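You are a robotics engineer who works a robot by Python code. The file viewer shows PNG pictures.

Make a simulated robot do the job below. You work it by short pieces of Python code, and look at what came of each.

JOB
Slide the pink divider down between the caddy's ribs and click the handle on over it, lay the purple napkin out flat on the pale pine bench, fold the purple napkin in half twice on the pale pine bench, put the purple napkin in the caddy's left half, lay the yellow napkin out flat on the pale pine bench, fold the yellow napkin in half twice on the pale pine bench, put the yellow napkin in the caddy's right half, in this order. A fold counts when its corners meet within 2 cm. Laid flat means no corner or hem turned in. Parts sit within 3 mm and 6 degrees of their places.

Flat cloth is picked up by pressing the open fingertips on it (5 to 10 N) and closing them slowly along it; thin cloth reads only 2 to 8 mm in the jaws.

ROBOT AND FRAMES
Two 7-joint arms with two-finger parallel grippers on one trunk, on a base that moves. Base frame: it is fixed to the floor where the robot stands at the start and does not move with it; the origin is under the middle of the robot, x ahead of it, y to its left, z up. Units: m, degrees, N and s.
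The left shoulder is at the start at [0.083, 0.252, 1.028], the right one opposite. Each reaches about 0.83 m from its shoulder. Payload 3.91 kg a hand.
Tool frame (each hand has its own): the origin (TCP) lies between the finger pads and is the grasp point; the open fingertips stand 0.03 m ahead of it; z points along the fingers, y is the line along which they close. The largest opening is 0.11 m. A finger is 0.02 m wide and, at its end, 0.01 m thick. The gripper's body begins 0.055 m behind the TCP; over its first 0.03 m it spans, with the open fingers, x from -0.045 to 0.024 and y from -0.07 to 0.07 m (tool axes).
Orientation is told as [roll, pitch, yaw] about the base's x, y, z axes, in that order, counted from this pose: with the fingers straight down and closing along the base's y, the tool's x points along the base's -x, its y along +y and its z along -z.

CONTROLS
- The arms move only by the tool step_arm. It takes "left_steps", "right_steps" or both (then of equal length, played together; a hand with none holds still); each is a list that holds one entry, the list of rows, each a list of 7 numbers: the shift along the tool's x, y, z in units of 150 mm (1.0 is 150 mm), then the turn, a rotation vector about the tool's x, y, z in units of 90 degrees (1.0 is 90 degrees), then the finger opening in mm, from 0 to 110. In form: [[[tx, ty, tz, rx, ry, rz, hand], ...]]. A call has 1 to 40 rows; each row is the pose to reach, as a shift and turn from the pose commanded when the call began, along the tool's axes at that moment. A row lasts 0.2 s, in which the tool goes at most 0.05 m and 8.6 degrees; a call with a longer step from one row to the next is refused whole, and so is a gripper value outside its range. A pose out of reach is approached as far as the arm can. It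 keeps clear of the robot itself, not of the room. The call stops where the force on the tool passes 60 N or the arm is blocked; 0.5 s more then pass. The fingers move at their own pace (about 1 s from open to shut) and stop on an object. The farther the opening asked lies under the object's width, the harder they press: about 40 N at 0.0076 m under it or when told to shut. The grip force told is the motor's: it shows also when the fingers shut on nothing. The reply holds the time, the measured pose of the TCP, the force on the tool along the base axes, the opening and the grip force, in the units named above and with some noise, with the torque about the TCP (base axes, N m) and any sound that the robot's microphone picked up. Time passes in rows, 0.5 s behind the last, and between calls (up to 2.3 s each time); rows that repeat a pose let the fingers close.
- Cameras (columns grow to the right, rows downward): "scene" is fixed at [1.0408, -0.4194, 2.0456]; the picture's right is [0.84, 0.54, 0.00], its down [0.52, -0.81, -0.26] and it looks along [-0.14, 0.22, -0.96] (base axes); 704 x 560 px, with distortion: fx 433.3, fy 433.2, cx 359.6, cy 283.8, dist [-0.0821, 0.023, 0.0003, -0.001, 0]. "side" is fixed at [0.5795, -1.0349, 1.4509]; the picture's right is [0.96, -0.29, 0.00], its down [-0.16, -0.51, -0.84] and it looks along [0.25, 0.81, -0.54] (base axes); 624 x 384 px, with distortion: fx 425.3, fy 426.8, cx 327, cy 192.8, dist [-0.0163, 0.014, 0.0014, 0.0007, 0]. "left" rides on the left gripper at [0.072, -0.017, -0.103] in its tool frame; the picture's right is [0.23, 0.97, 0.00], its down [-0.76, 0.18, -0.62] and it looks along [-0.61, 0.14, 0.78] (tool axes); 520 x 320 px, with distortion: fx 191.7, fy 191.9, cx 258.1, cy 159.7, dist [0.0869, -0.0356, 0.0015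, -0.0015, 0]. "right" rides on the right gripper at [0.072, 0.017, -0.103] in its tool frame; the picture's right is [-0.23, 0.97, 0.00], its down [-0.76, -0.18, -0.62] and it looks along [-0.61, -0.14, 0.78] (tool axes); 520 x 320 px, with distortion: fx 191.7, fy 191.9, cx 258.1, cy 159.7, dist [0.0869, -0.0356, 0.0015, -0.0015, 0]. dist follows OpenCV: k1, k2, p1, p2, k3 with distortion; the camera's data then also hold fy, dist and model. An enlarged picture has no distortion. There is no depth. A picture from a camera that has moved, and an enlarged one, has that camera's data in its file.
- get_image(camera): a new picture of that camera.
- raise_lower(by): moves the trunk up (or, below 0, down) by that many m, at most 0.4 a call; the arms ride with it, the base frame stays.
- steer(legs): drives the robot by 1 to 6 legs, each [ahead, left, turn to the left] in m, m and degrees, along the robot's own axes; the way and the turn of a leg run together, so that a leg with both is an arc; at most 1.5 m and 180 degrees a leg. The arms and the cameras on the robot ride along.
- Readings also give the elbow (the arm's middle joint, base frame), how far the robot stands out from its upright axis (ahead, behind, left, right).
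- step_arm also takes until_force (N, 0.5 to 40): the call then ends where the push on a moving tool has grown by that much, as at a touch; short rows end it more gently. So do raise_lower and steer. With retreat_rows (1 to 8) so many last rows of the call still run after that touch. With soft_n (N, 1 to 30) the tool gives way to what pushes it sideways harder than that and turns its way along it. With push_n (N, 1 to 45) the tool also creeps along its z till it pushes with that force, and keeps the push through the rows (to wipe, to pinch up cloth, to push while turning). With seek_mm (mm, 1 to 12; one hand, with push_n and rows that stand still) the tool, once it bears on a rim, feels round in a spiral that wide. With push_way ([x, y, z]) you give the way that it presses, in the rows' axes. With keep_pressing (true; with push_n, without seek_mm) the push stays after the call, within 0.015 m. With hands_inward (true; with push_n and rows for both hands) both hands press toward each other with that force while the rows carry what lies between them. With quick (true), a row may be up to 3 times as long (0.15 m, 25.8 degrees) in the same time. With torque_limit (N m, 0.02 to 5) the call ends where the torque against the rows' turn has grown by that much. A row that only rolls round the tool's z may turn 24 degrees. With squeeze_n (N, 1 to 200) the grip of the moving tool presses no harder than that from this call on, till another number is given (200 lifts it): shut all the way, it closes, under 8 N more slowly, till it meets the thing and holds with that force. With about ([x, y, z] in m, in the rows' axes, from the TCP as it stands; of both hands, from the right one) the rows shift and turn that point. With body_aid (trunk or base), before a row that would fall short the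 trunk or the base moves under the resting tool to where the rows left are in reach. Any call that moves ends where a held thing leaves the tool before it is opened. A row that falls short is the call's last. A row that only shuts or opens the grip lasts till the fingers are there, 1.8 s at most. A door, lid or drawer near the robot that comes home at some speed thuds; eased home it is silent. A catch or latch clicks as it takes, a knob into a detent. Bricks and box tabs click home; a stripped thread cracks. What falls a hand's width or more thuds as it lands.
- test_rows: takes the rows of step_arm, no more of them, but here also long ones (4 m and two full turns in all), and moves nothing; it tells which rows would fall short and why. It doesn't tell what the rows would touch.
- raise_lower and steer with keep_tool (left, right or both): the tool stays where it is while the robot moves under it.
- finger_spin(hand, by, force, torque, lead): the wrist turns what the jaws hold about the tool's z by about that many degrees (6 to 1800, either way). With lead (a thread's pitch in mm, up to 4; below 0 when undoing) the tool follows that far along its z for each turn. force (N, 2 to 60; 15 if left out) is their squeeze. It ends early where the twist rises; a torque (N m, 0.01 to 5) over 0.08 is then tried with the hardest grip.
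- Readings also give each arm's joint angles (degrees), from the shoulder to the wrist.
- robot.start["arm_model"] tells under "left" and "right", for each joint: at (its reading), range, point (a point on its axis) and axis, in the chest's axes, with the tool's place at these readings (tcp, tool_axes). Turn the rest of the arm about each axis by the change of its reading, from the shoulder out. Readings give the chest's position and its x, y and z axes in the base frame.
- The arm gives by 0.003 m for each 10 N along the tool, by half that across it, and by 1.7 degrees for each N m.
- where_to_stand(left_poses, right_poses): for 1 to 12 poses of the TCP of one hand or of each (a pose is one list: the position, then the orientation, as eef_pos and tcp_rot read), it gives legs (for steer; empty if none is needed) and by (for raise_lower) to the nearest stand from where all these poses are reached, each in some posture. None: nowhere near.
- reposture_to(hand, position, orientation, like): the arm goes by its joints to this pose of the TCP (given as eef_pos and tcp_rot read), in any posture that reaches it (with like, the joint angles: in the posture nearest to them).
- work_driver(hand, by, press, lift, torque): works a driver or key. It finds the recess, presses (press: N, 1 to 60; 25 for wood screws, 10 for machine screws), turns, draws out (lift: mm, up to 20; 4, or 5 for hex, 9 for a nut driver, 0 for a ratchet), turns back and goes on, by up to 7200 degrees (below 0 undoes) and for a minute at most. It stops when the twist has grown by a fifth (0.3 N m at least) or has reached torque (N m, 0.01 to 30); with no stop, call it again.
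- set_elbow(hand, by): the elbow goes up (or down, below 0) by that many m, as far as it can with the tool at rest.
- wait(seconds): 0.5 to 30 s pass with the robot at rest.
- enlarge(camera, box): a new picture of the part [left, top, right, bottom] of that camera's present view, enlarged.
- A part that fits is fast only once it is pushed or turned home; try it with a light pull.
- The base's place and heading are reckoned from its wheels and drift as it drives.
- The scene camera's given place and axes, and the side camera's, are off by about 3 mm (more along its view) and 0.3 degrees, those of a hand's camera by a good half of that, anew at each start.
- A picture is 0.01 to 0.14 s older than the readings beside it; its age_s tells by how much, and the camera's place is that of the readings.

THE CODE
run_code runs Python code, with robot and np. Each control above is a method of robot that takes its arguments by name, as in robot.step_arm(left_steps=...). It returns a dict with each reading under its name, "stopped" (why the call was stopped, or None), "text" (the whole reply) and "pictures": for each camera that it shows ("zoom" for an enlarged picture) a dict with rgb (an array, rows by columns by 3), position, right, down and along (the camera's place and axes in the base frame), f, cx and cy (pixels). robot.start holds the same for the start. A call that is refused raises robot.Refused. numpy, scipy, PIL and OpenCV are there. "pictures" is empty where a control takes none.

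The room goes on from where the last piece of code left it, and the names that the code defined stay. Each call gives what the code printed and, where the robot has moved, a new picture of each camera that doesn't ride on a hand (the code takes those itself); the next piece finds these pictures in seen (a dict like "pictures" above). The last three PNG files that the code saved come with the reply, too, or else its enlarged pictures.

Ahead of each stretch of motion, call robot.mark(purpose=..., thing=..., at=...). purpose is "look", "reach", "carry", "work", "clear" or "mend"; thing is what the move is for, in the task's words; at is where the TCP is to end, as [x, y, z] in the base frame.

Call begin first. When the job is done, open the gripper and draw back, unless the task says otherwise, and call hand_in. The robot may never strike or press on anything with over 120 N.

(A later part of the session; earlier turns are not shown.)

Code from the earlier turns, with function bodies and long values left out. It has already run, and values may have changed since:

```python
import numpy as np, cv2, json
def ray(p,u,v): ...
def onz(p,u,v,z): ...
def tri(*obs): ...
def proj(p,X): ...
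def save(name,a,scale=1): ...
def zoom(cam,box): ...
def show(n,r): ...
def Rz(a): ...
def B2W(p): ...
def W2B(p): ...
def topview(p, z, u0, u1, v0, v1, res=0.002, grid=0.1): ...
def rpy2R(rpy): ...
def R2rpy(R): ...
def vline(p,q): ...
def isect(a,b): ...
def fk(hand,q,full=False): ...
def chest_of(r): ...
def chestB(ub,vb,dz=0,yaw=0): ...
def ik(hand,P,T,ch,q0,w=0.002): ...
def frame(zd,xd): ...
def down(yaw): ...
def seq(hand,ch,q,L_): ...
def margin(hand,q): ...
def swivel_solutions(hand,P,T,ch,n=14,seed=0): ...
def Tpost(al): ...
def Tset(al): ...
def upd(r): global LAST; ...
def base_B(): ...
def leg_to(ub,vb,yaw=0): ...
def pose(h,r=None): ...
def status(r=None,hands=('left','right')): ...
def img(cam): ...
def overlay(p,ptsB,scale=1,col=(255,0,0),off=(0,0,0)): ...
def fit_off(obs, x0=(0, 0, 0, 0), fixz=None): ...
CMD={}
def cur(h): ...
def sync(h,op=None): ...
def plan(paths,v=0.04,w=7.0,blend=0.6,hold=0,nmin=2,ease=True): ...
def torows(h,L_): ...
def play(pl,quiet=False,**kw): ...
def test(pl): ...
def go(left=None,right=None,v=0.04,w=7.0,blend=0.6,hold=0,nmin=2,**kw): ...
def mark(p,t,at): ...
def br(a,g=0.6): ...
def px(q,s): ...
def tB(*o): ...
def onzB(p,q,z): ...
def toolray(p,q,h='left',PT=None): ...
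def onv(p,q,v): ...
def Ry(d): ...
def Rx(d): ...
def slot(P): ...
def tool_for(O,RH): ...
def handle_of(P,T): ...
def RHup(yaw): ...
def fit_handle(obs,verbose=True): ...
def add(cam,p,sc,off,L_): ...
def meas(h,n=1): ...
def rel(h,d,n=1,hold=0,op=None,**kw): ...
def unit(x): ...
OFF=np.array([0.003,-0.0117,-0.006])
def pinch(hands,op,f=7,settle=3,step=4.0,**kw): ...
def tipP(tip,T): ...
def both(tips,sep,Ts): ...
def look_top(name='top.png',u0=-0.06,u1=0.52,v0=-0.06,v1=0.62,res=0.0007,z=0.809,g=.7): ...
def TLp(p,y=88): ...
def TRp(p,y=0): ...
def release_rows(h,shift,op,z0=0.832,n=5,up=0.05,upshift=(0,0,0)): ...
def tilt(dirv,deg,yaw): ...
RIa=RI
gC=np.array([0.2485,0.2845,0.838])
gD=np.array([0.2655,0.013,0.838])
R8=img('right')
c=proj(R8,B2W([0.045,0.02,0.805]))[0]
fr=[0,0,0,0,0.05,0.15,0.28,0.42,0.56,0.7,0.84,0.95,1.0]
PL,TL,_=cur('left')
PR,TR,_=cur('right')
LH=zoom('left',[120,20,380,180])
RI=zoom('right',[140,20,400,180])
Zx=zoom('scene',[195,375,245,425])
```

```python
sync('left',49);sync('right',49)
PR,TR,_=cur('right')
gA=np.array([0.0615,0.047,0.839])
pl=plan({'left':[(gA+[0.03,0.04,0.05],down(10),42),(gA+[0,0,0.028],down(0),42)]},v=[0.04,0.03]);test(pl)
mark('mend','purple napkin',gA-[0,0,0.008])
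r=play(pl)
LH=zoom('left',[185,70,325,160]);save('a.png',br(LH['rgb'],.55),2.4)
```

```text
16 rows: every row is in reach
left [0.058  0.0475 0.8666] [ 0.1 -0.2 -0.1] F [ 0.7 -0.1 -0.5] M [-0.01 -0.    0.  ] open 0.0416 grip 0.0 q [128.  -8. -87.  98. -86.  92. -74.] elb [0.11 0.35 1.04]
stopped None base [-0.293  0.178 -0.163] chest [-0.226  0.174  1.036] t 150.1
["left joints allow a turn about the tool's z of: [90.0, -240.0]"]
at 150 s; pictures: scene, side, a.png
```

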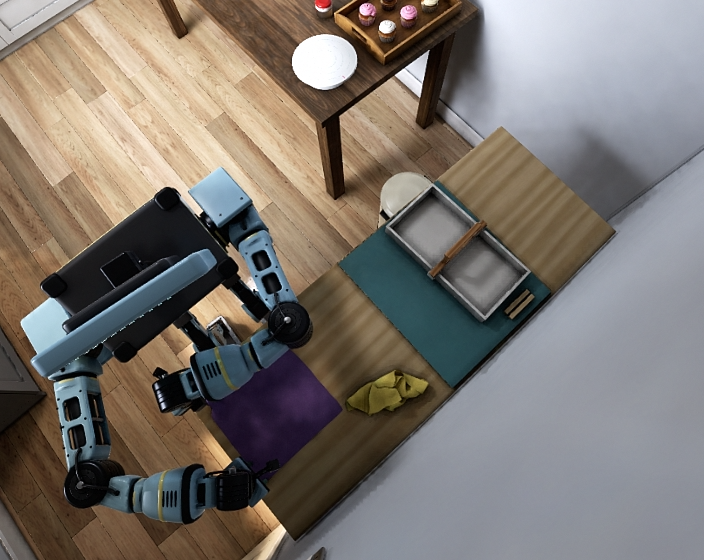

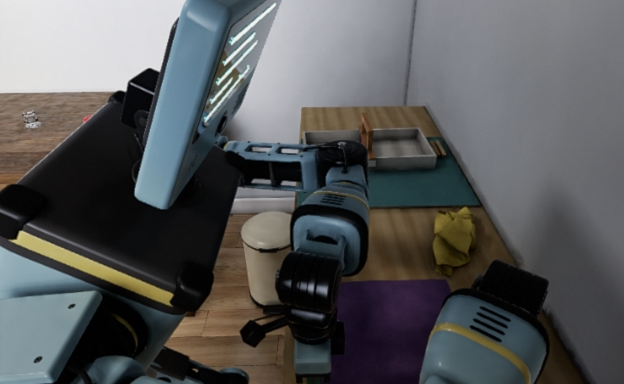

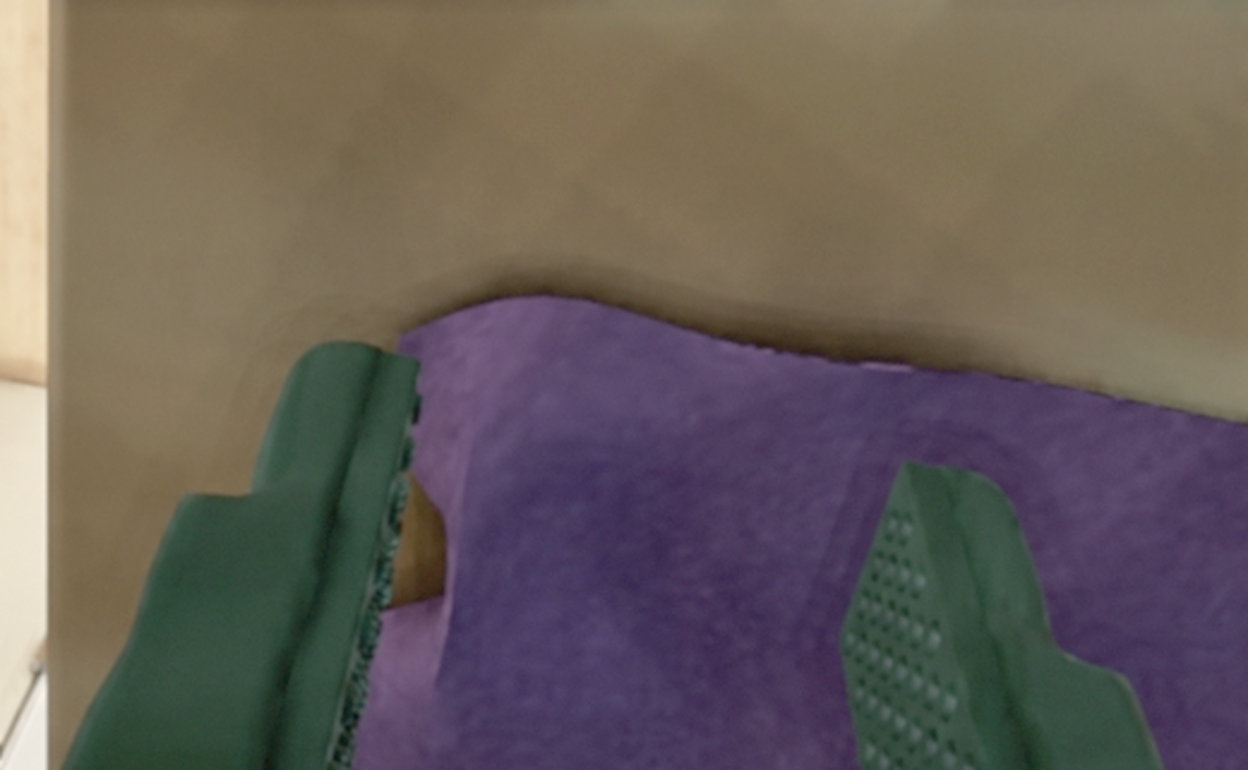

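```python
tipA=onzB(LH,px((400,338),2.4),0.802);print(tipA,onzB(LH,px((900,368),2.4),0.802))
sync('left',42);sync('right',49)
PR,TR,_=cur('right')
gA=np.array([tipA[0]-0.0015+0.001,tipA[1]-0.0008+0.002+0.021,0.839]);print(gA)
r=go(left=[(gA,down(0),42)],right=[([PR[0],PR[1],0.838],TR,49)],v=0.015,quiet=True)
PL,TL,_=cur('left');PR,TR,_=cur('right')
fr=[0,0,0,0,0.15,0.35,0.55,0.75,0.9,1.0]
ops=[42,42,42,42,46,50,54,58,58,58]
r=play({'left':[(PL+np.array([-0.004*f,-(o-42)/2000,0]),TL,o) for f,o in zip(fr,ops)],'right':[(PR+np.array([0.016,-0.002,0])*f,TR,49) for f in fr]},push_n=7)
LH=zoom('left',[165,70,325,190]);save('a.png',br(LH['rgb'],.55),2.4)
Zw=look_top(u1=0.42,v1=0.4,res=0.0005)
```

```text
[0.0632 0.022  0.802 ] [0.0545 0.0748 0.802 ]
[0.0627 0.0442 0.839 ]
left [0.061  0.0364 0.8312] [0.2 0.2 0.1] F [1.7 0.9 6.7] M [ 0.27 -0.07 -0.06] open 0.0583 grip 0.5 q [125. -10. -91.  95. -90.  89. -75.] elb [0.11 0.34 1.03]
right [0.3269 0.0221 0.8304] [  0.    0.2 -87.5] F [-3.  -0.   7.5] M [-0.01  0.13  0.  ] open 0.0485 grip 0.6 q [127.  25. -94.  74. -87.  87. -43.] elb [ 0.11 -0.19  1.04]
stopped None base [-0.293  0.178 -0.163] chest [-0.226  0.175  1.035] t 153.6
["left joints allow a turn about the tool's z of: [90.0, -240.0]", "right joints allow a turn about the tool's z of: [210.0, -120.0]"]
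at 154 s; pictures: scene, side, a.png, top.png
```

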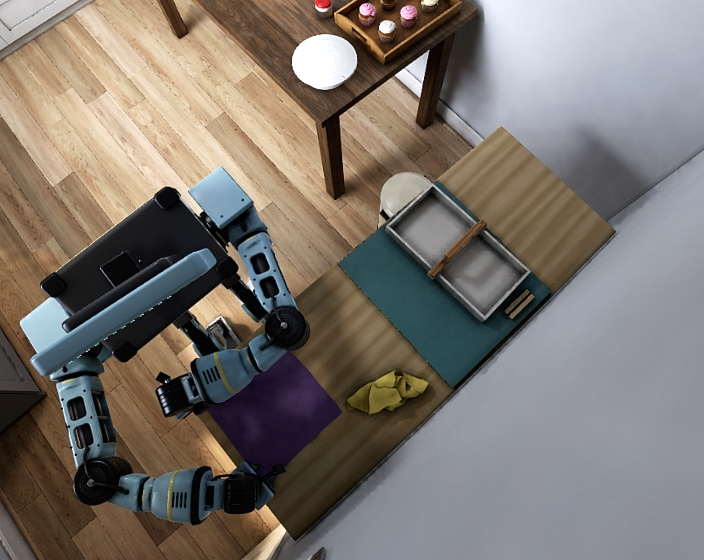

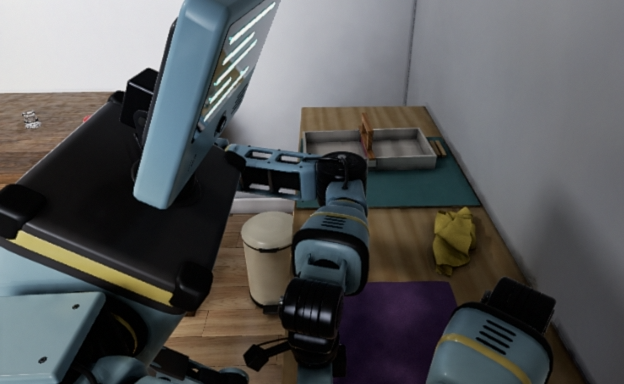

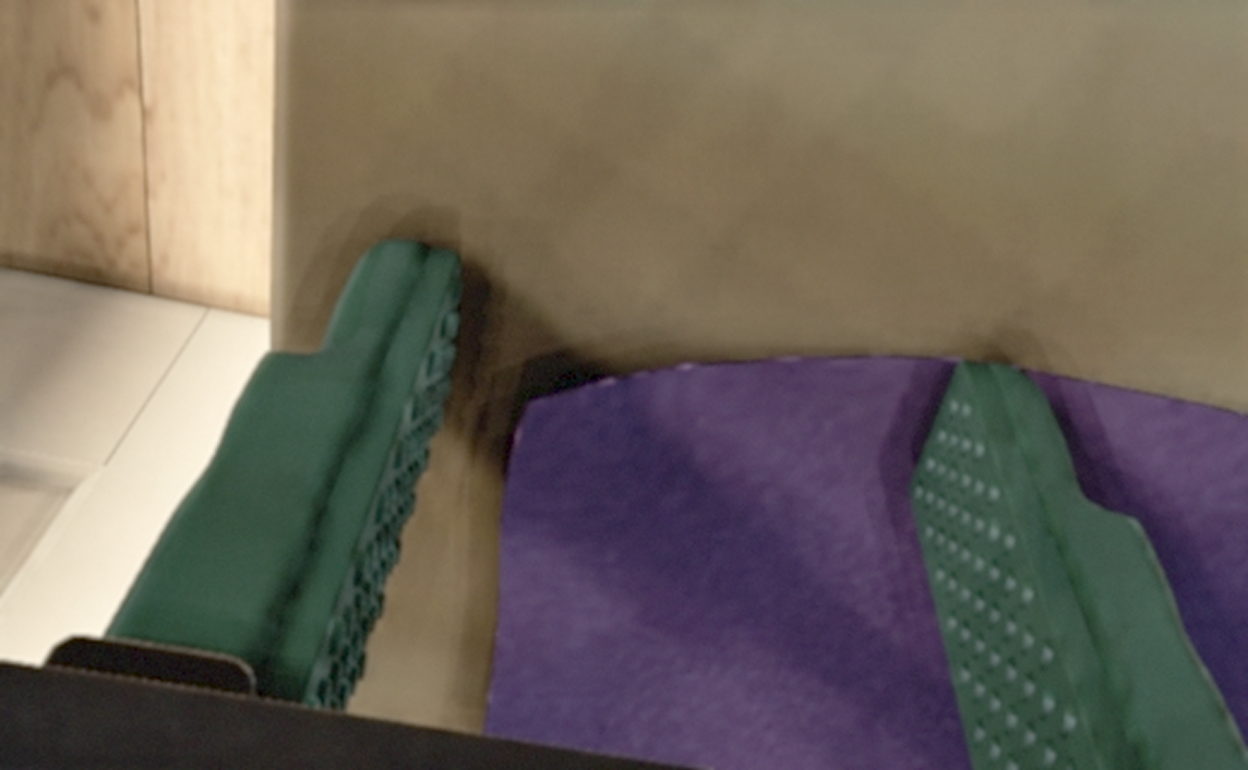

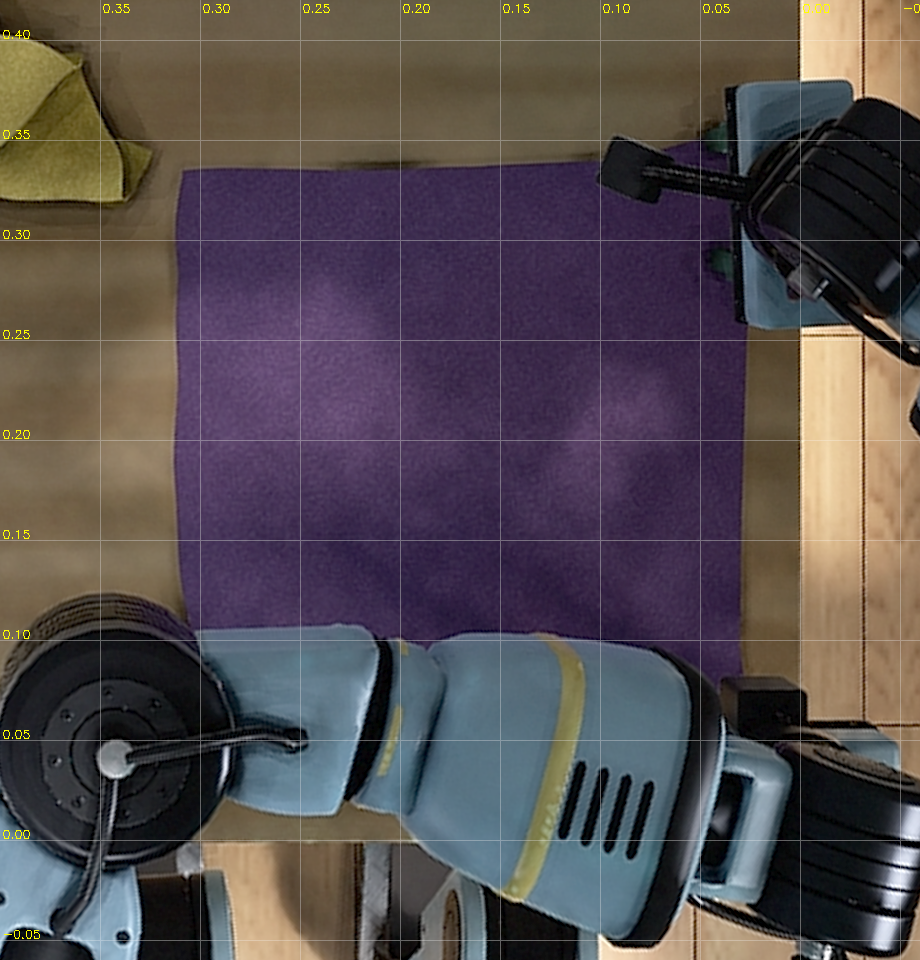

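```python
PL,TL,_=cur('left');PR,TR,_=cur('right')
Cs=np.array([0.335,0.309,0.808])+OFF
gC=np.array([Cs[0]-0.0285,Cs[1]+0.002-0.007,0.866])
mark('reach','purple napkin',gC-[0,0,0.035])
r=go(left=[(PL+[0,0,0.035],TL,58),(gC+[-0.03,-0.02,0.02],down(85),49),(gC,down(90),49)],right=[(PR+[0,0,0.03],TR,49),(PR+[-0.004,0,0.035],TR,49),(PR+[-0.004,0,0.035],TR,49)],v=[0.018,0.04,0.03],blend=0.4)
Zw=look_top(u1=0.42,v1=0.4,res=0.0005)
LH=zoom('left',[120,20,380,180]);RI=zoom('right',[140,20,400,180]);save('a.png',br(np.vstack([LH['rgb'],RI['rgb']]),.55),2)
```

```text
left [0.3101 0.2917 0.8653] [ 0.   0.5 89.8] F [-0.1 -0.9 -0.1] M [-0.01  0.03 -0.02] open 0.0492 grip 0.0 q [127.  22. -89.  77. -88.  92. -36.] elb [0.11 0.52 1.04]
right [0.3236 0.0227 0.8615] [  0.2   0.  -87.6] F [-0.7  0.9  0.4] M [-0.02  0.    0.02] open 0.0483 grip 0.0 q [129.  26. -93.  76. -86.  90. -42.] elb [ 0.1  -0.19  1.05]
stopped None base [-0.293  0.177 -0.163] chest [-0.225  0.175  1.036] t 157.6
["left joints allow a turn about the tool's z of: [130.0, -210.0]", "right joints allow a turn about the tool's z of: [210.0, -130.0]"]
at 158 s; pictures: scene, side, top.png, a.png
```

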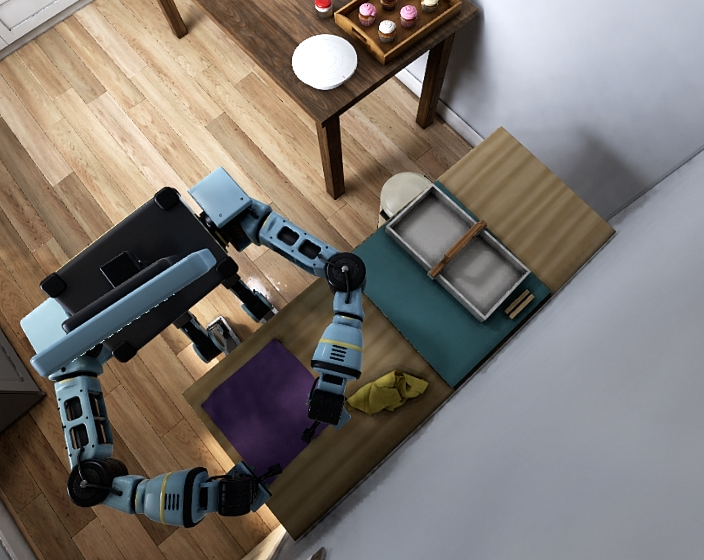

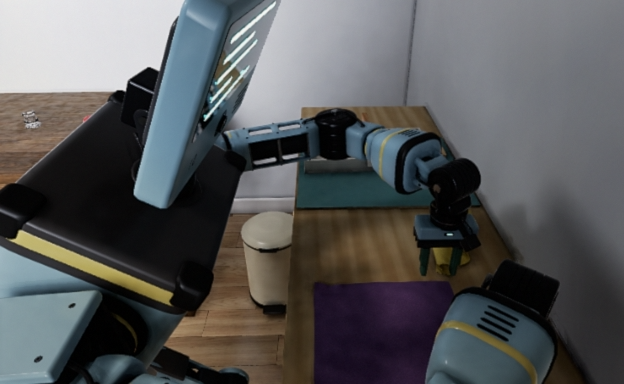

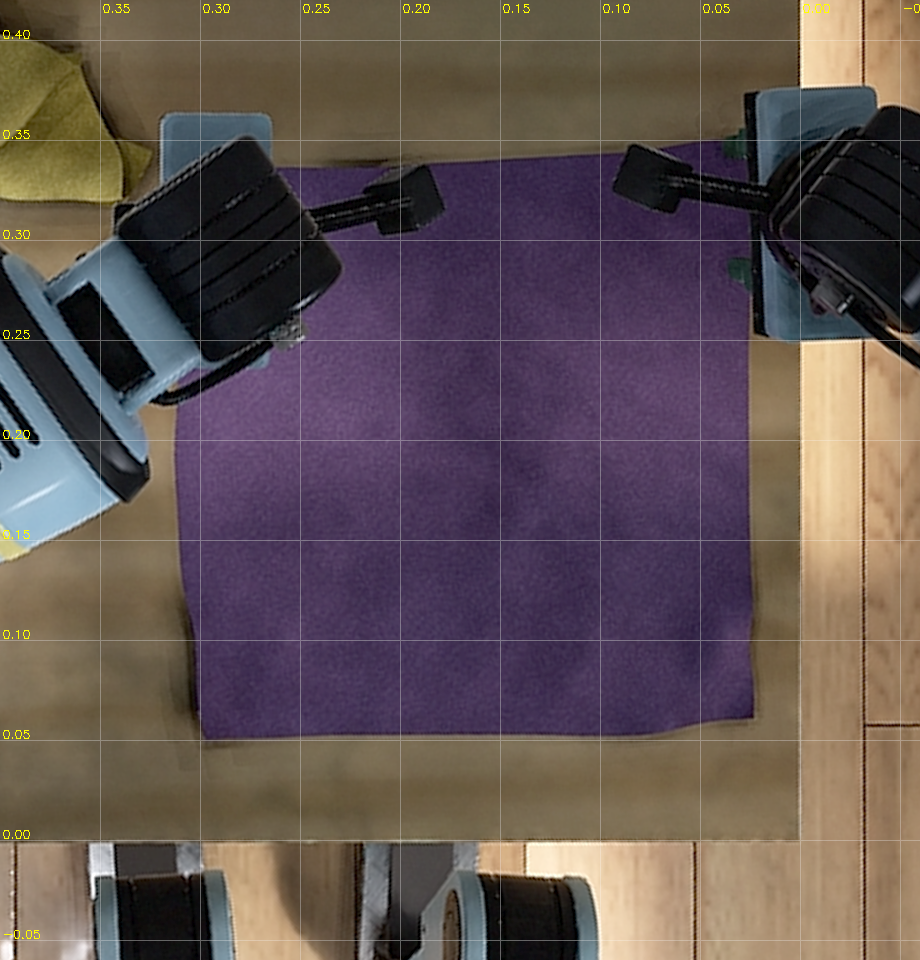

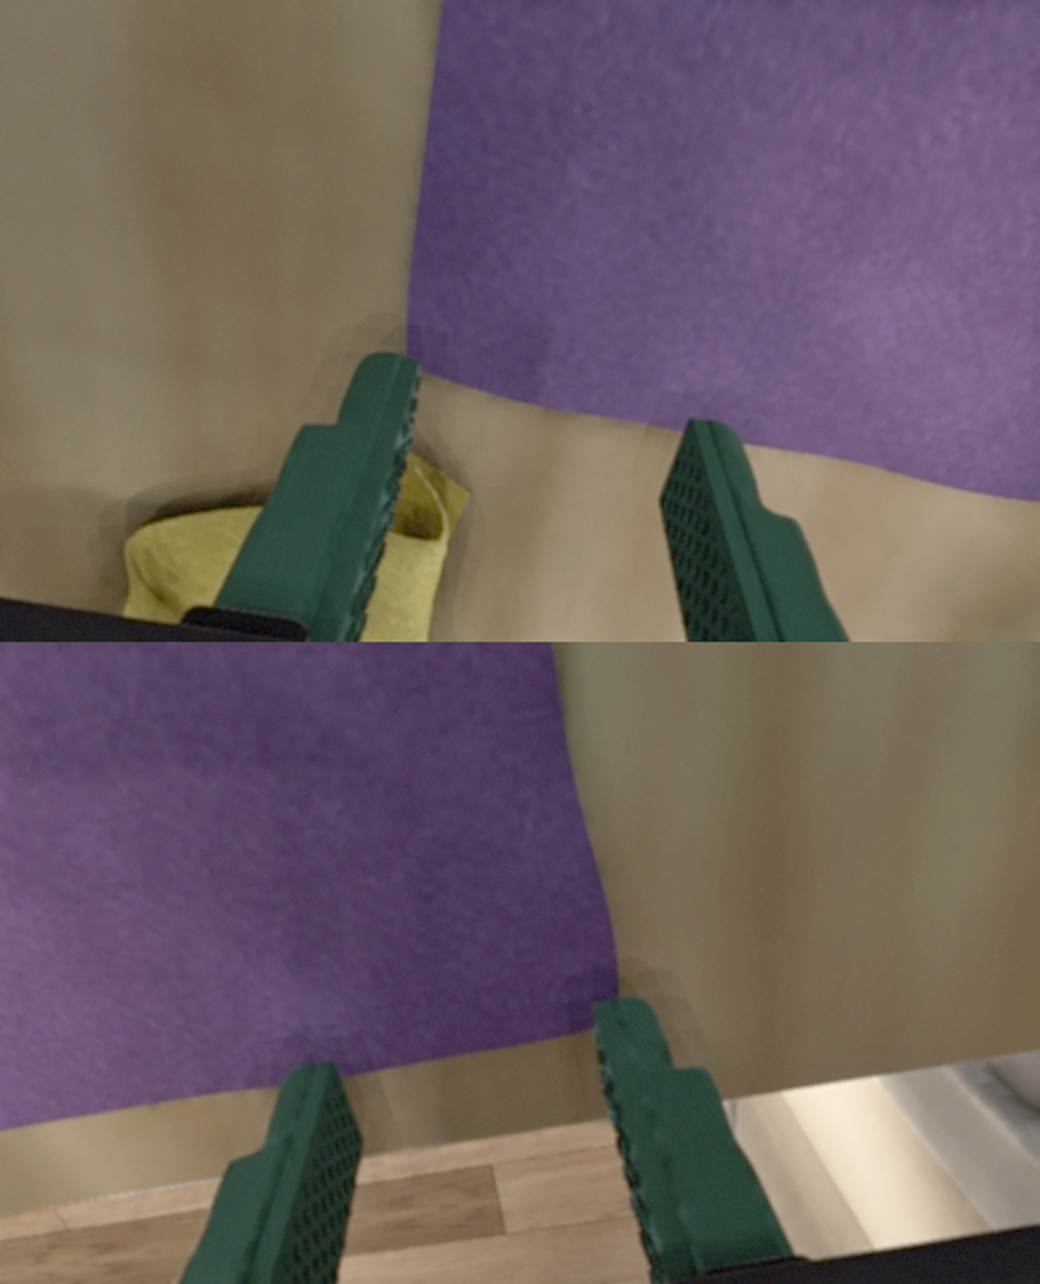

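```python
Cc=onzB(LH,px((405,366),2),0.802)+[0.0008,-0.0015,0];Dc=onzB(RI,px((621,380),2),0.802)+[0.002,0.003,0]
print(Cc,Dc,onzB(LH,px((740,440),2),0.802),onzB(RI,px((280,445),2),0.802))
sync('left',49);sync('right',49)
gC=np.array([Cc[0]-0.030,Cc[1]+0.001-0.006,0.838]);gD=np.array([Dc[0]-0.030,Dc[1]+0.006,0.838]);print(gC,gD)
mark('reach','purple napkin',gC-[0,0,0.007])
r=go(left=[(gC,down(89),52)],right=[(gD,down(-90),52)],v=0.015,quiet=True)
ops=[52]*4+[48,44,40,36,32,28]
r=play({h:[(cur(h)[0],cur(h)[1],o) for o in ops] for h in ('left','right')},push_n=7)
LH=zoom('left',[180,70,340,170]);RI=zoom('right',[180,70,340,170]);save('a.png',br(np.vstack([LH['rgb'],RI['rgb']]),.55),2)
```

```text
[0.3415 0.2992 0.802 ] [0.3564 0.0151 0.802 ] [0.2604 0.3019 0.802 ] [0.2738 0.0104 0.802 ]
[0.3115 0.2942 0.838 ] [0.3264 0.0211 0.838 ]
left [0.3102 0.2937 0.8313] [-0.1  0.2 88.7] F [-0.8 -0.   8. ] M [-0.01  0.11  0.01] open 0.0268 grip 0.6 q [124.  23. -90.  78. -90.  90. -36.] elb [0.11 0.53 1.02]
right [0.3261 0.0205 0.8319] [ -0.3   0.1 -90.3] F [-1.   0.6  6.5] M [ 0.05  0.02 -0.02] open 0.0277 grip 0.1 q [126.  25. -94.  74. -87.  88. -41.] elb [ 0.1  -0.19  1.03]
stopped None base [-0.293  0.177 -0.163] chest [-0.227  0.175  1.036] t 161.2
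["left joints allow a turn about the tool's z of: [130.0, -200.0]", "right joints allow a turn about the tool's z of: [210.0, -130.0]"]
at 161 s; pictures: scene, side, a.png
```

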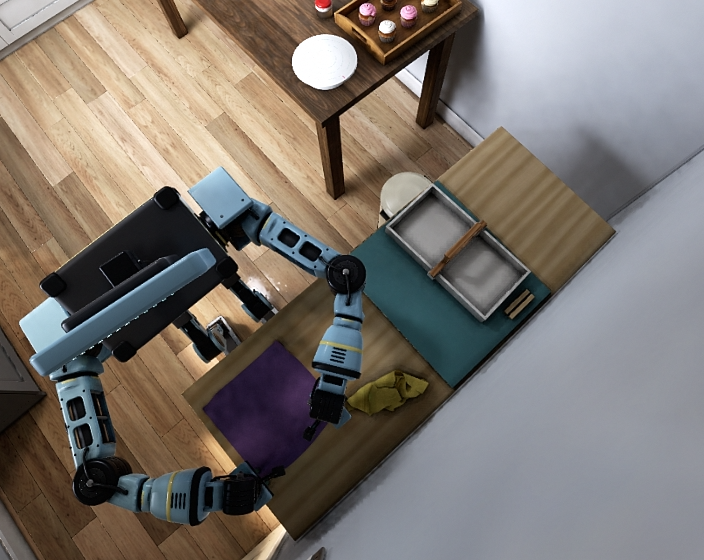

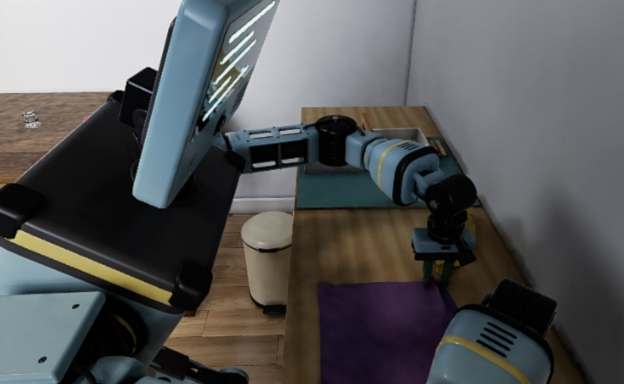

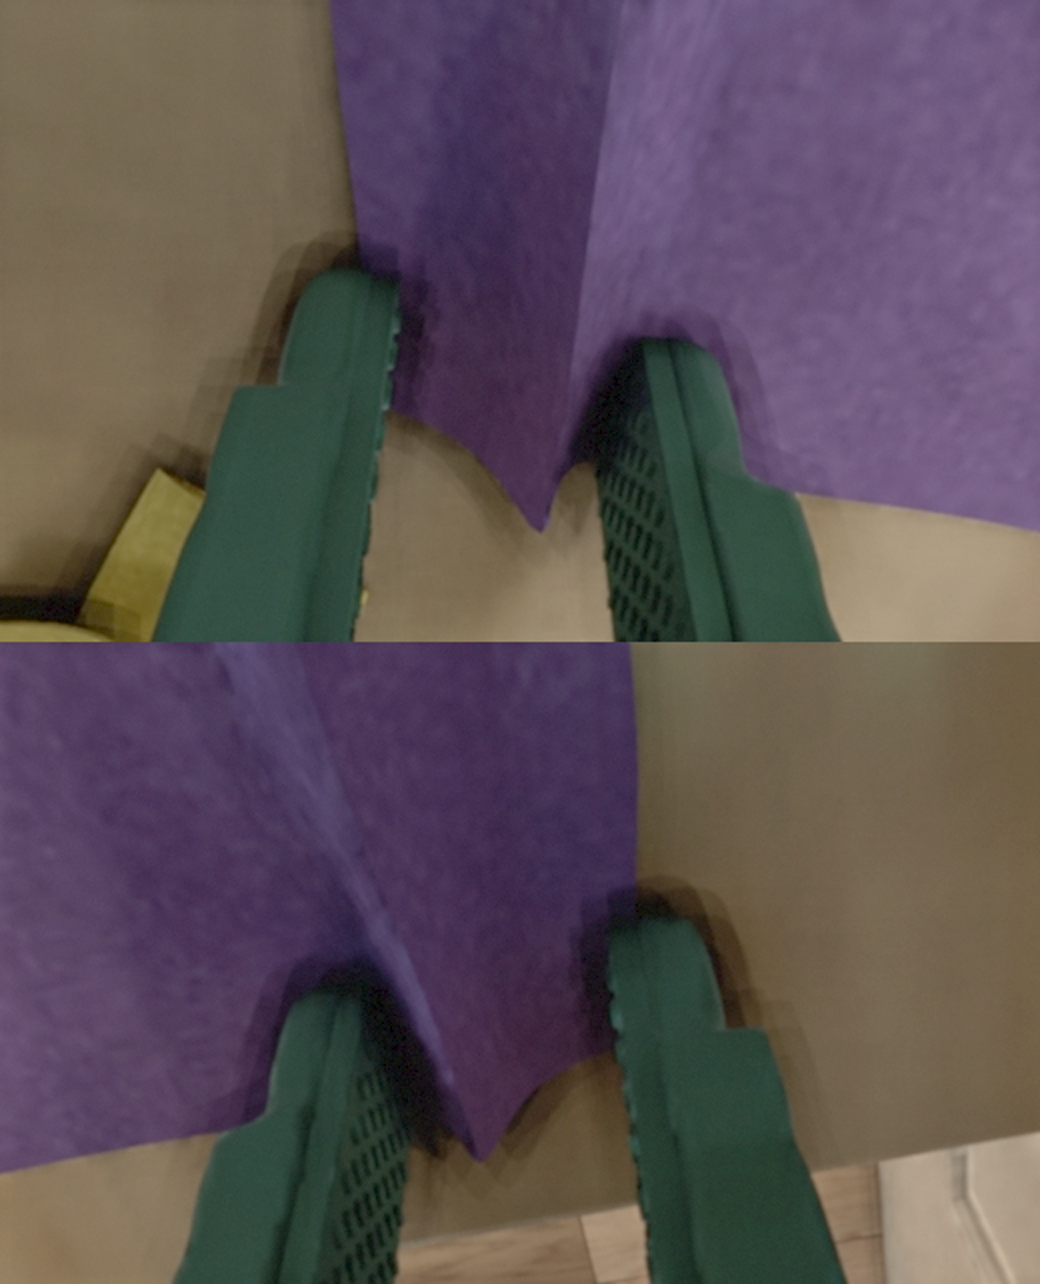

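```python
ops=[24,20,16,12]
r=play({h:[(cur(h)[0],cur(h)[1],o) for o in ops] for h in ('left','right')},push_n=6)
LH=zoom('left',[200,85,320,160]);RI=zoom('right',[200,85,320,160]);save('a.png',br(np.vstack([LH['rgb'],RI['rgb']]),.55),2)
```

```text
left [0.3104 0.2938 0.8313] [-0.1 -0.1 88.7] F [0.2 0.7 6.1] M [-0.02  0.01  0.04] open 0.0117 grip 1.2 q [124.  23. -90.  77. -90.  90. -36.] elb [0.11 0.53 1.02]
right [0.3258 0.0205 0.8319] [  0.    0.1 -90.3] F [-0.5 -1.2  8.3] M [-0.01 -0.    0.  ] open 0.0122 grip 0.8 q [126.  26. -94.  75. -88.  88. -40.] elb [ 0.11 -0.19  1.03]
stopped None base [-0.293  0.177 -0.163] chest [-0.227  0.175  1.036] t 163.1
["left joints allow a turn about the tool's z of: [130.0, -200.0]", "right joints allow a turn about the tool's z of: [210.0, -130.0]"]
at 163 s; pictures: scene, side, a.png
```

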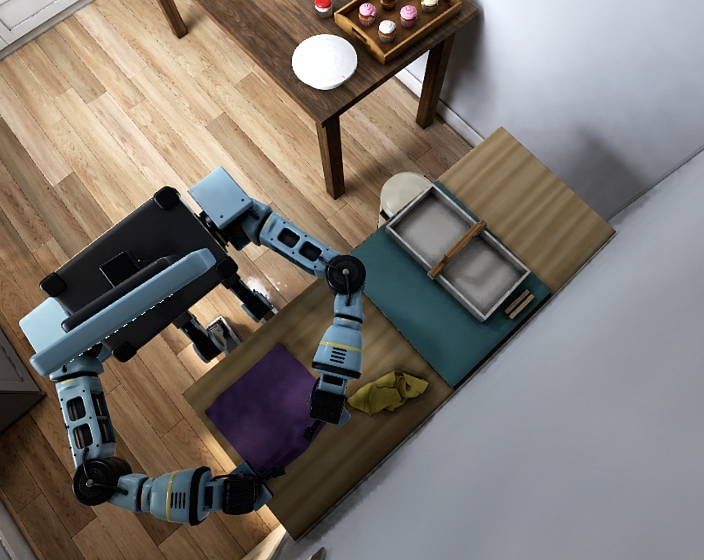

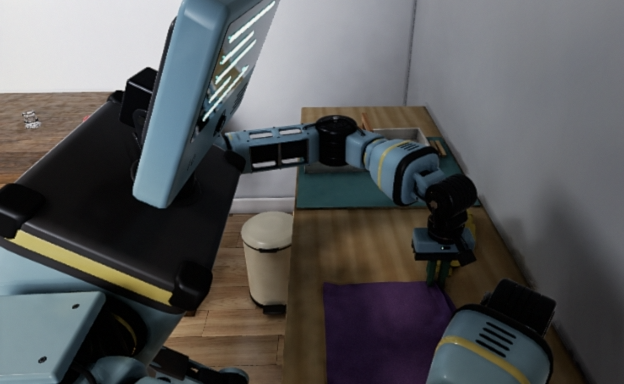

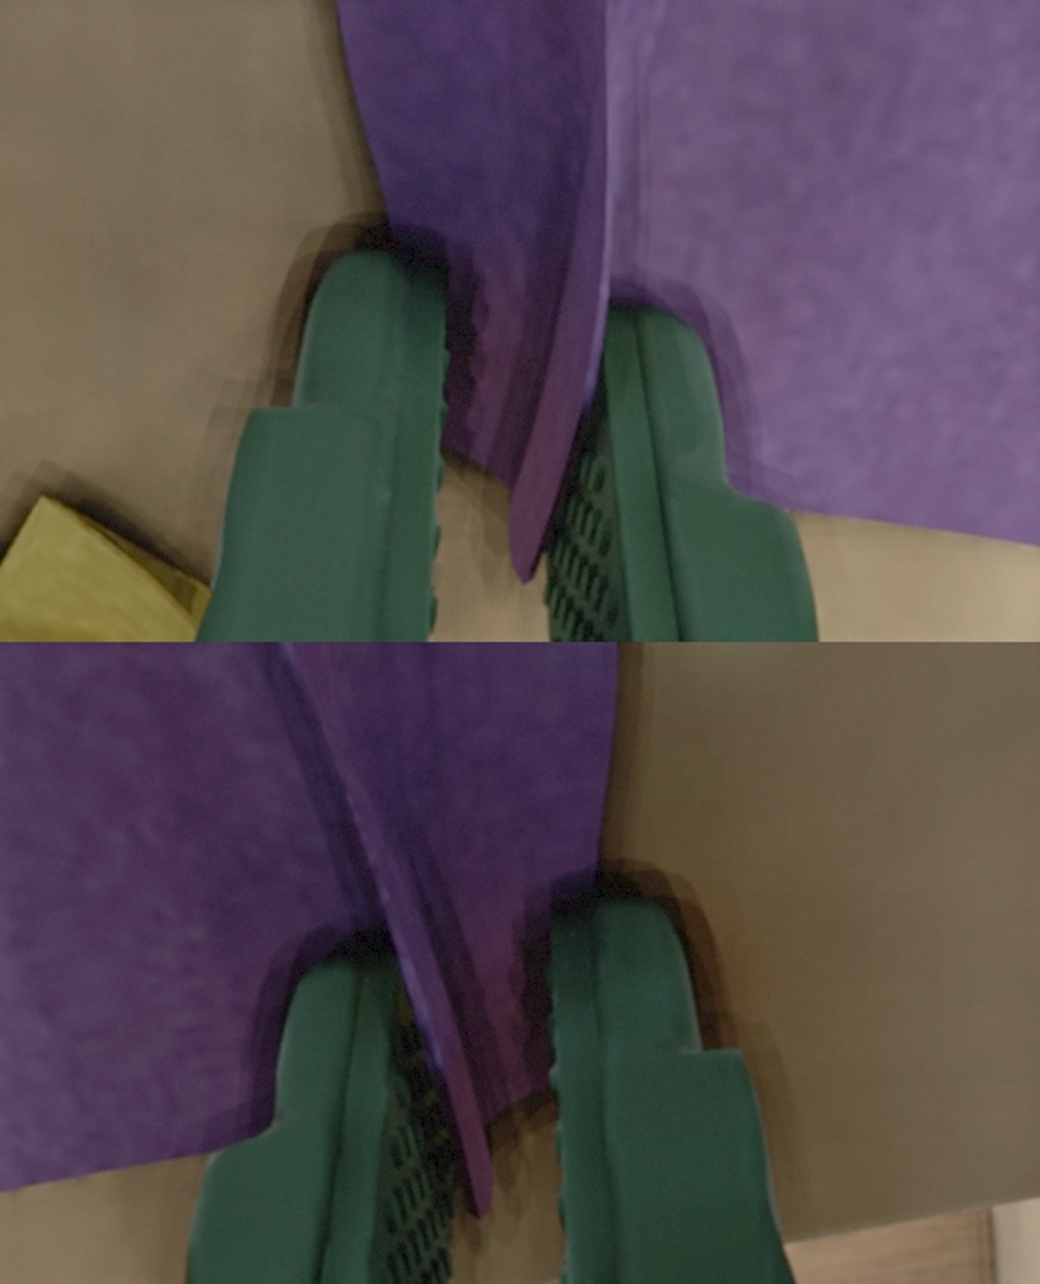

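```python
rows=[(0.003,12),(0.0055,7),(0.0065,0),(0.0065,0)]
r=play({h:[(cur(h)[0]+[0,0,dz],cur(h)[1],o) for dz,o in rows] for h in ('left','right')})
LH=zoom('left',[200,85,320,160]);RI=zoom('right',[200,85,320,160]);save('a.png',br(np.vstack([LH['rgb'],RI['rgb']]),.55),2)
Zw=look_top(u1=0.42,v1=0.4,res=0.0005)
```

```text
left [0.3111 0.2935 0.8353] [-0.1 -0.1 88.7] F [-0.1 -0.2 -0.6] M [0.03 0.02 0.02] open 0.0019 grip 40.0 q [124.  23. -90.  78. -90.  90. -36.] elb [0.11 0.53 1.03]
right [0.325  0.0203 0.834 ] [  0.    0.1 -90.2] F [ 0.4 -0.9  0. ] M [-0.03  0.03 -0.01] open 0.0022 grip 34.4 q [127.  26. -94.  75. -87.  88. -40.] elb [ 0.1  -0.19  1.03]
stopped None base [-0.293  0.177 -0.163] chest [-0.226  0.174  1.036] t 164.1
["left joints allow a turn about the tool's z of: [130.0, -200.0]", "right joints allow a turn about the tool's z of: [210.0, -130.0]"]
at 164 s; pictures: scene, side, a.png, top.png
```

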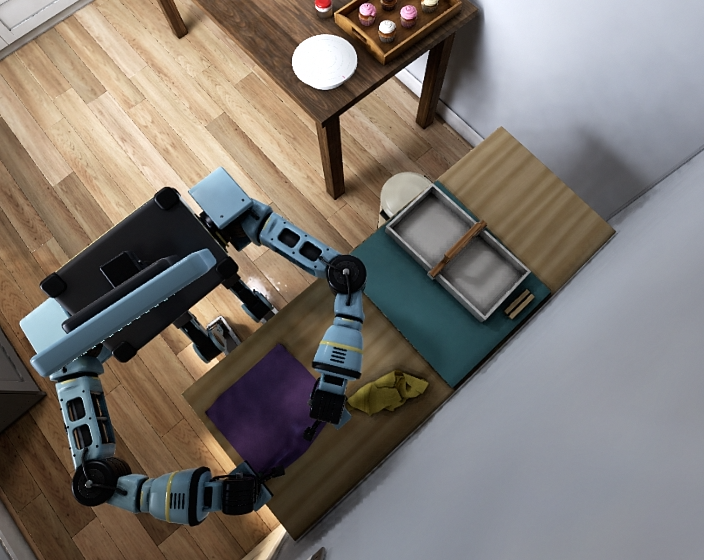

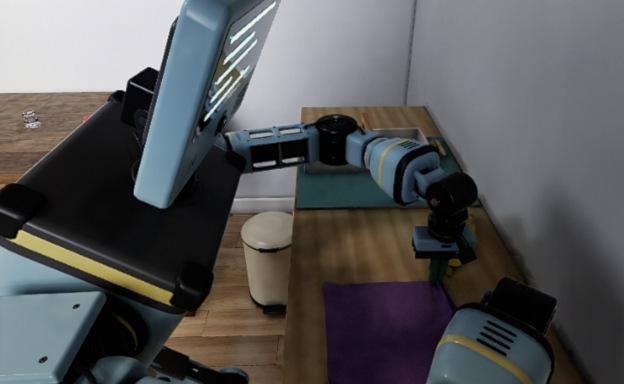

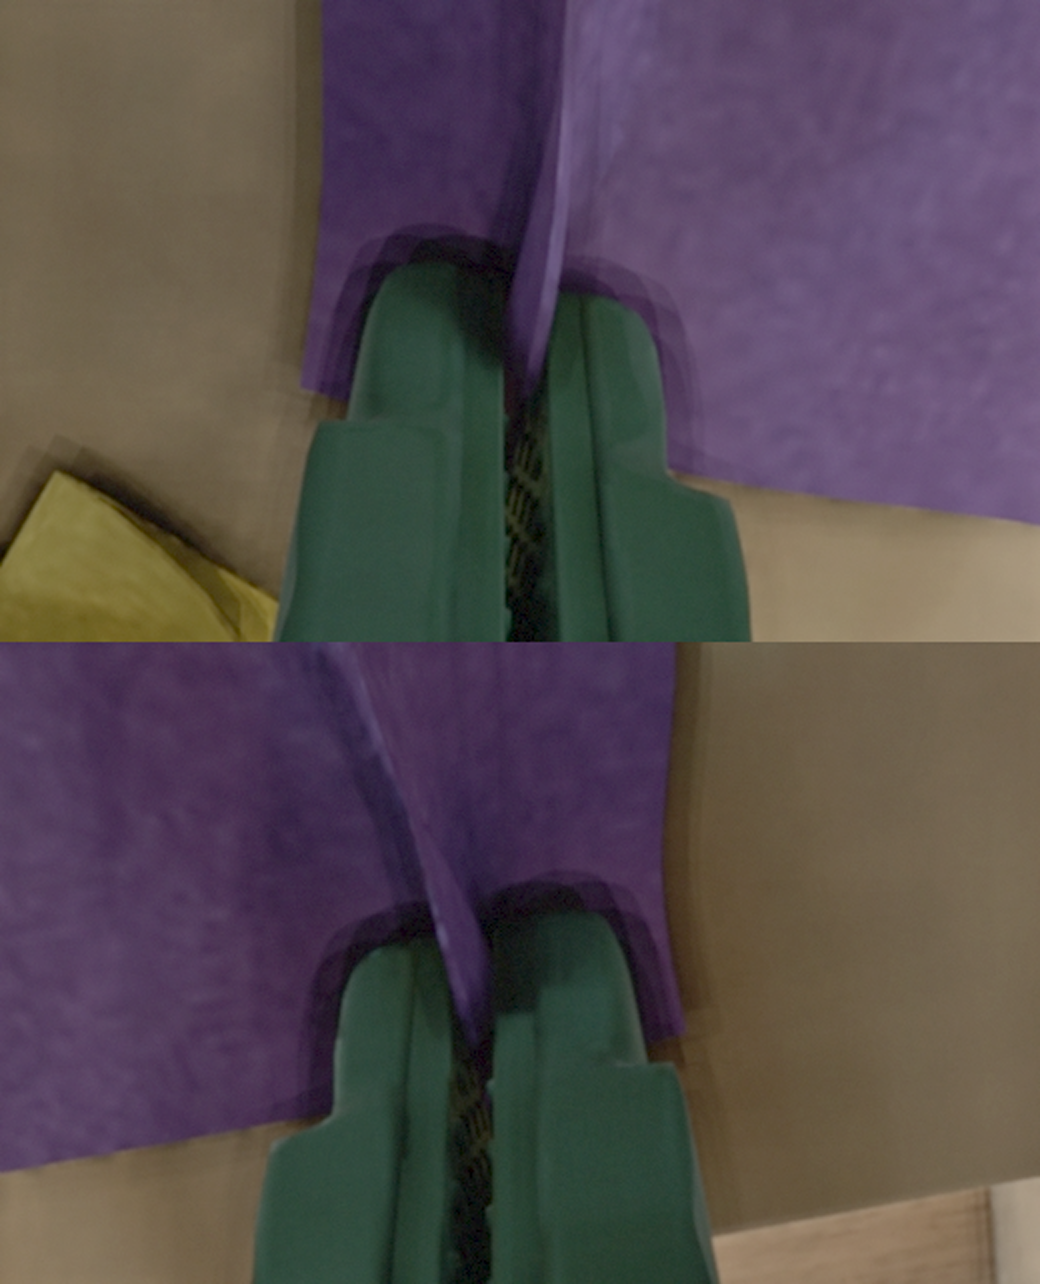

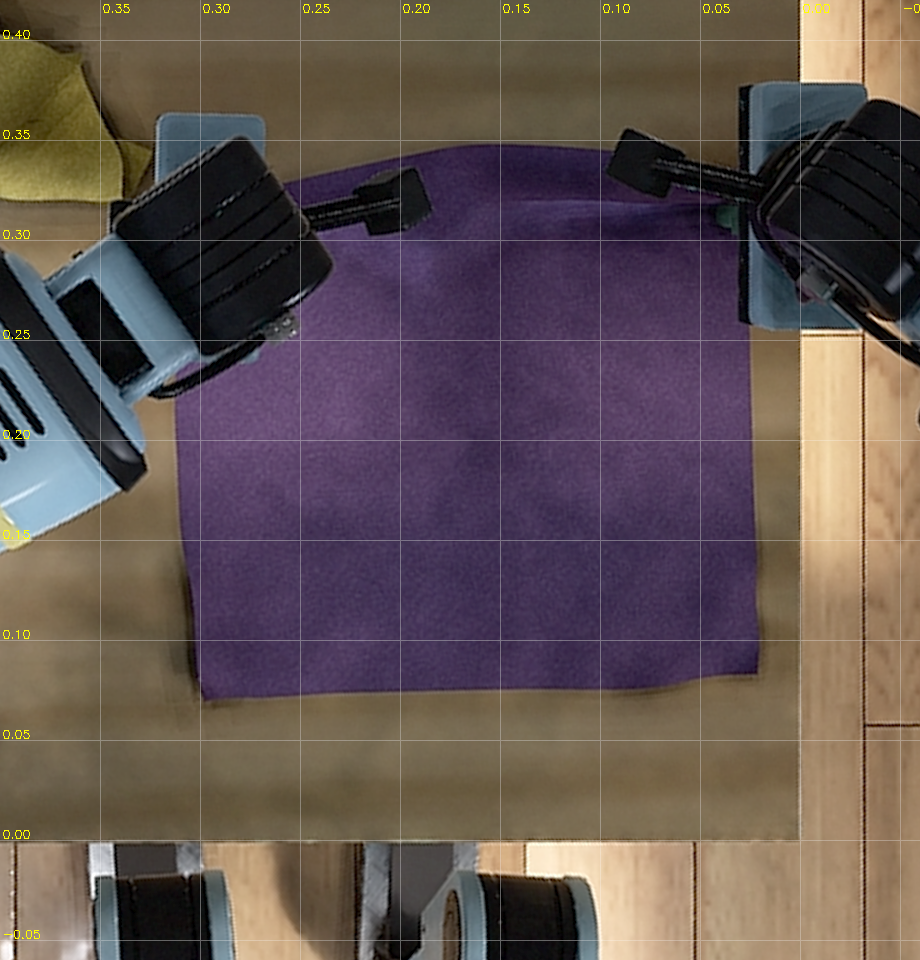

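```python
sync('left',0);sync('right',0)
mark('mend','purple napkin',[0.22,0.296,0.866])
def spread_rows(h,shift,op,z0=0.8305,n=5):
    P,T,_=cur(h);shift=np.array(shift,float);P0=np.array([P[0],P[1],z0])
    rows=[((P+P0)/2,T,0),(P0,T,0)]
    for i in range(1,n+1): rows.append((P0+shift*i/n,T,3+(op-3)*i/n))
    rows.append((P0+shift,T,op));return rows
a={'left':spread_rows('left',[0.019,0,0],41),'right':spread_rows('right',[0.019,0,0],41)}
sv=dict(CMD)
for h in a: CMD[h]=a[h][-1]
b=plan({'left':[(CMD['left'][0]+[0,0,0.03],down(89),41),([0.22,0.2955,0.866],down(89),42)],'right':[(CMD['right'][0]+[0,0,0.03],down(-90),41),([0.231,0.020,0.866],down(-90),42)]},v=[0.018,0.035],blend=0.4)
CMD.update(sv)
r=play({h:a[h]+b[h] for h in a})
Zw=look_top(u1=0.42,v1=0.4,res=0.0005)
L8=img('left');R8=img('right');save('a.png',br(np.vstack([L8['rgb'],R8['rgb']]),.6),2)
```

```text
left [0.2187 0.2963 0.8634] [-0.1  0.  89.4] F [ 0.8  0.2 -0.5] M [ 0.01 -0.02 -0.01] open 0.0419 grip 0.1 q [126.  32. -88. 102. -88.  93. -20.] elb [0.09 0.57 1.04]
right [0.2343 0.019  0.8662] [  0.    0.  -90.3] F [ 0.7  0.8 -0.5] M [ 0.    0.03 -0.04] open 0.0415 grip 0.0 q [129.  35. -92. 100. -86.  90. -25.] elb [ 0.08 -0.24  1.05]
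stopped None base [-0.293  0.177 -0.163] chest [-0.227  0.174  1.039] t 167.8
["left joints allow a turn about the tool's z of: [150.0, -190.0]", "right joints allow a turn about the tool's z of: [200.0, -140.0]"]
at 168 s; pictures: scene, side, top.png, a.png
```

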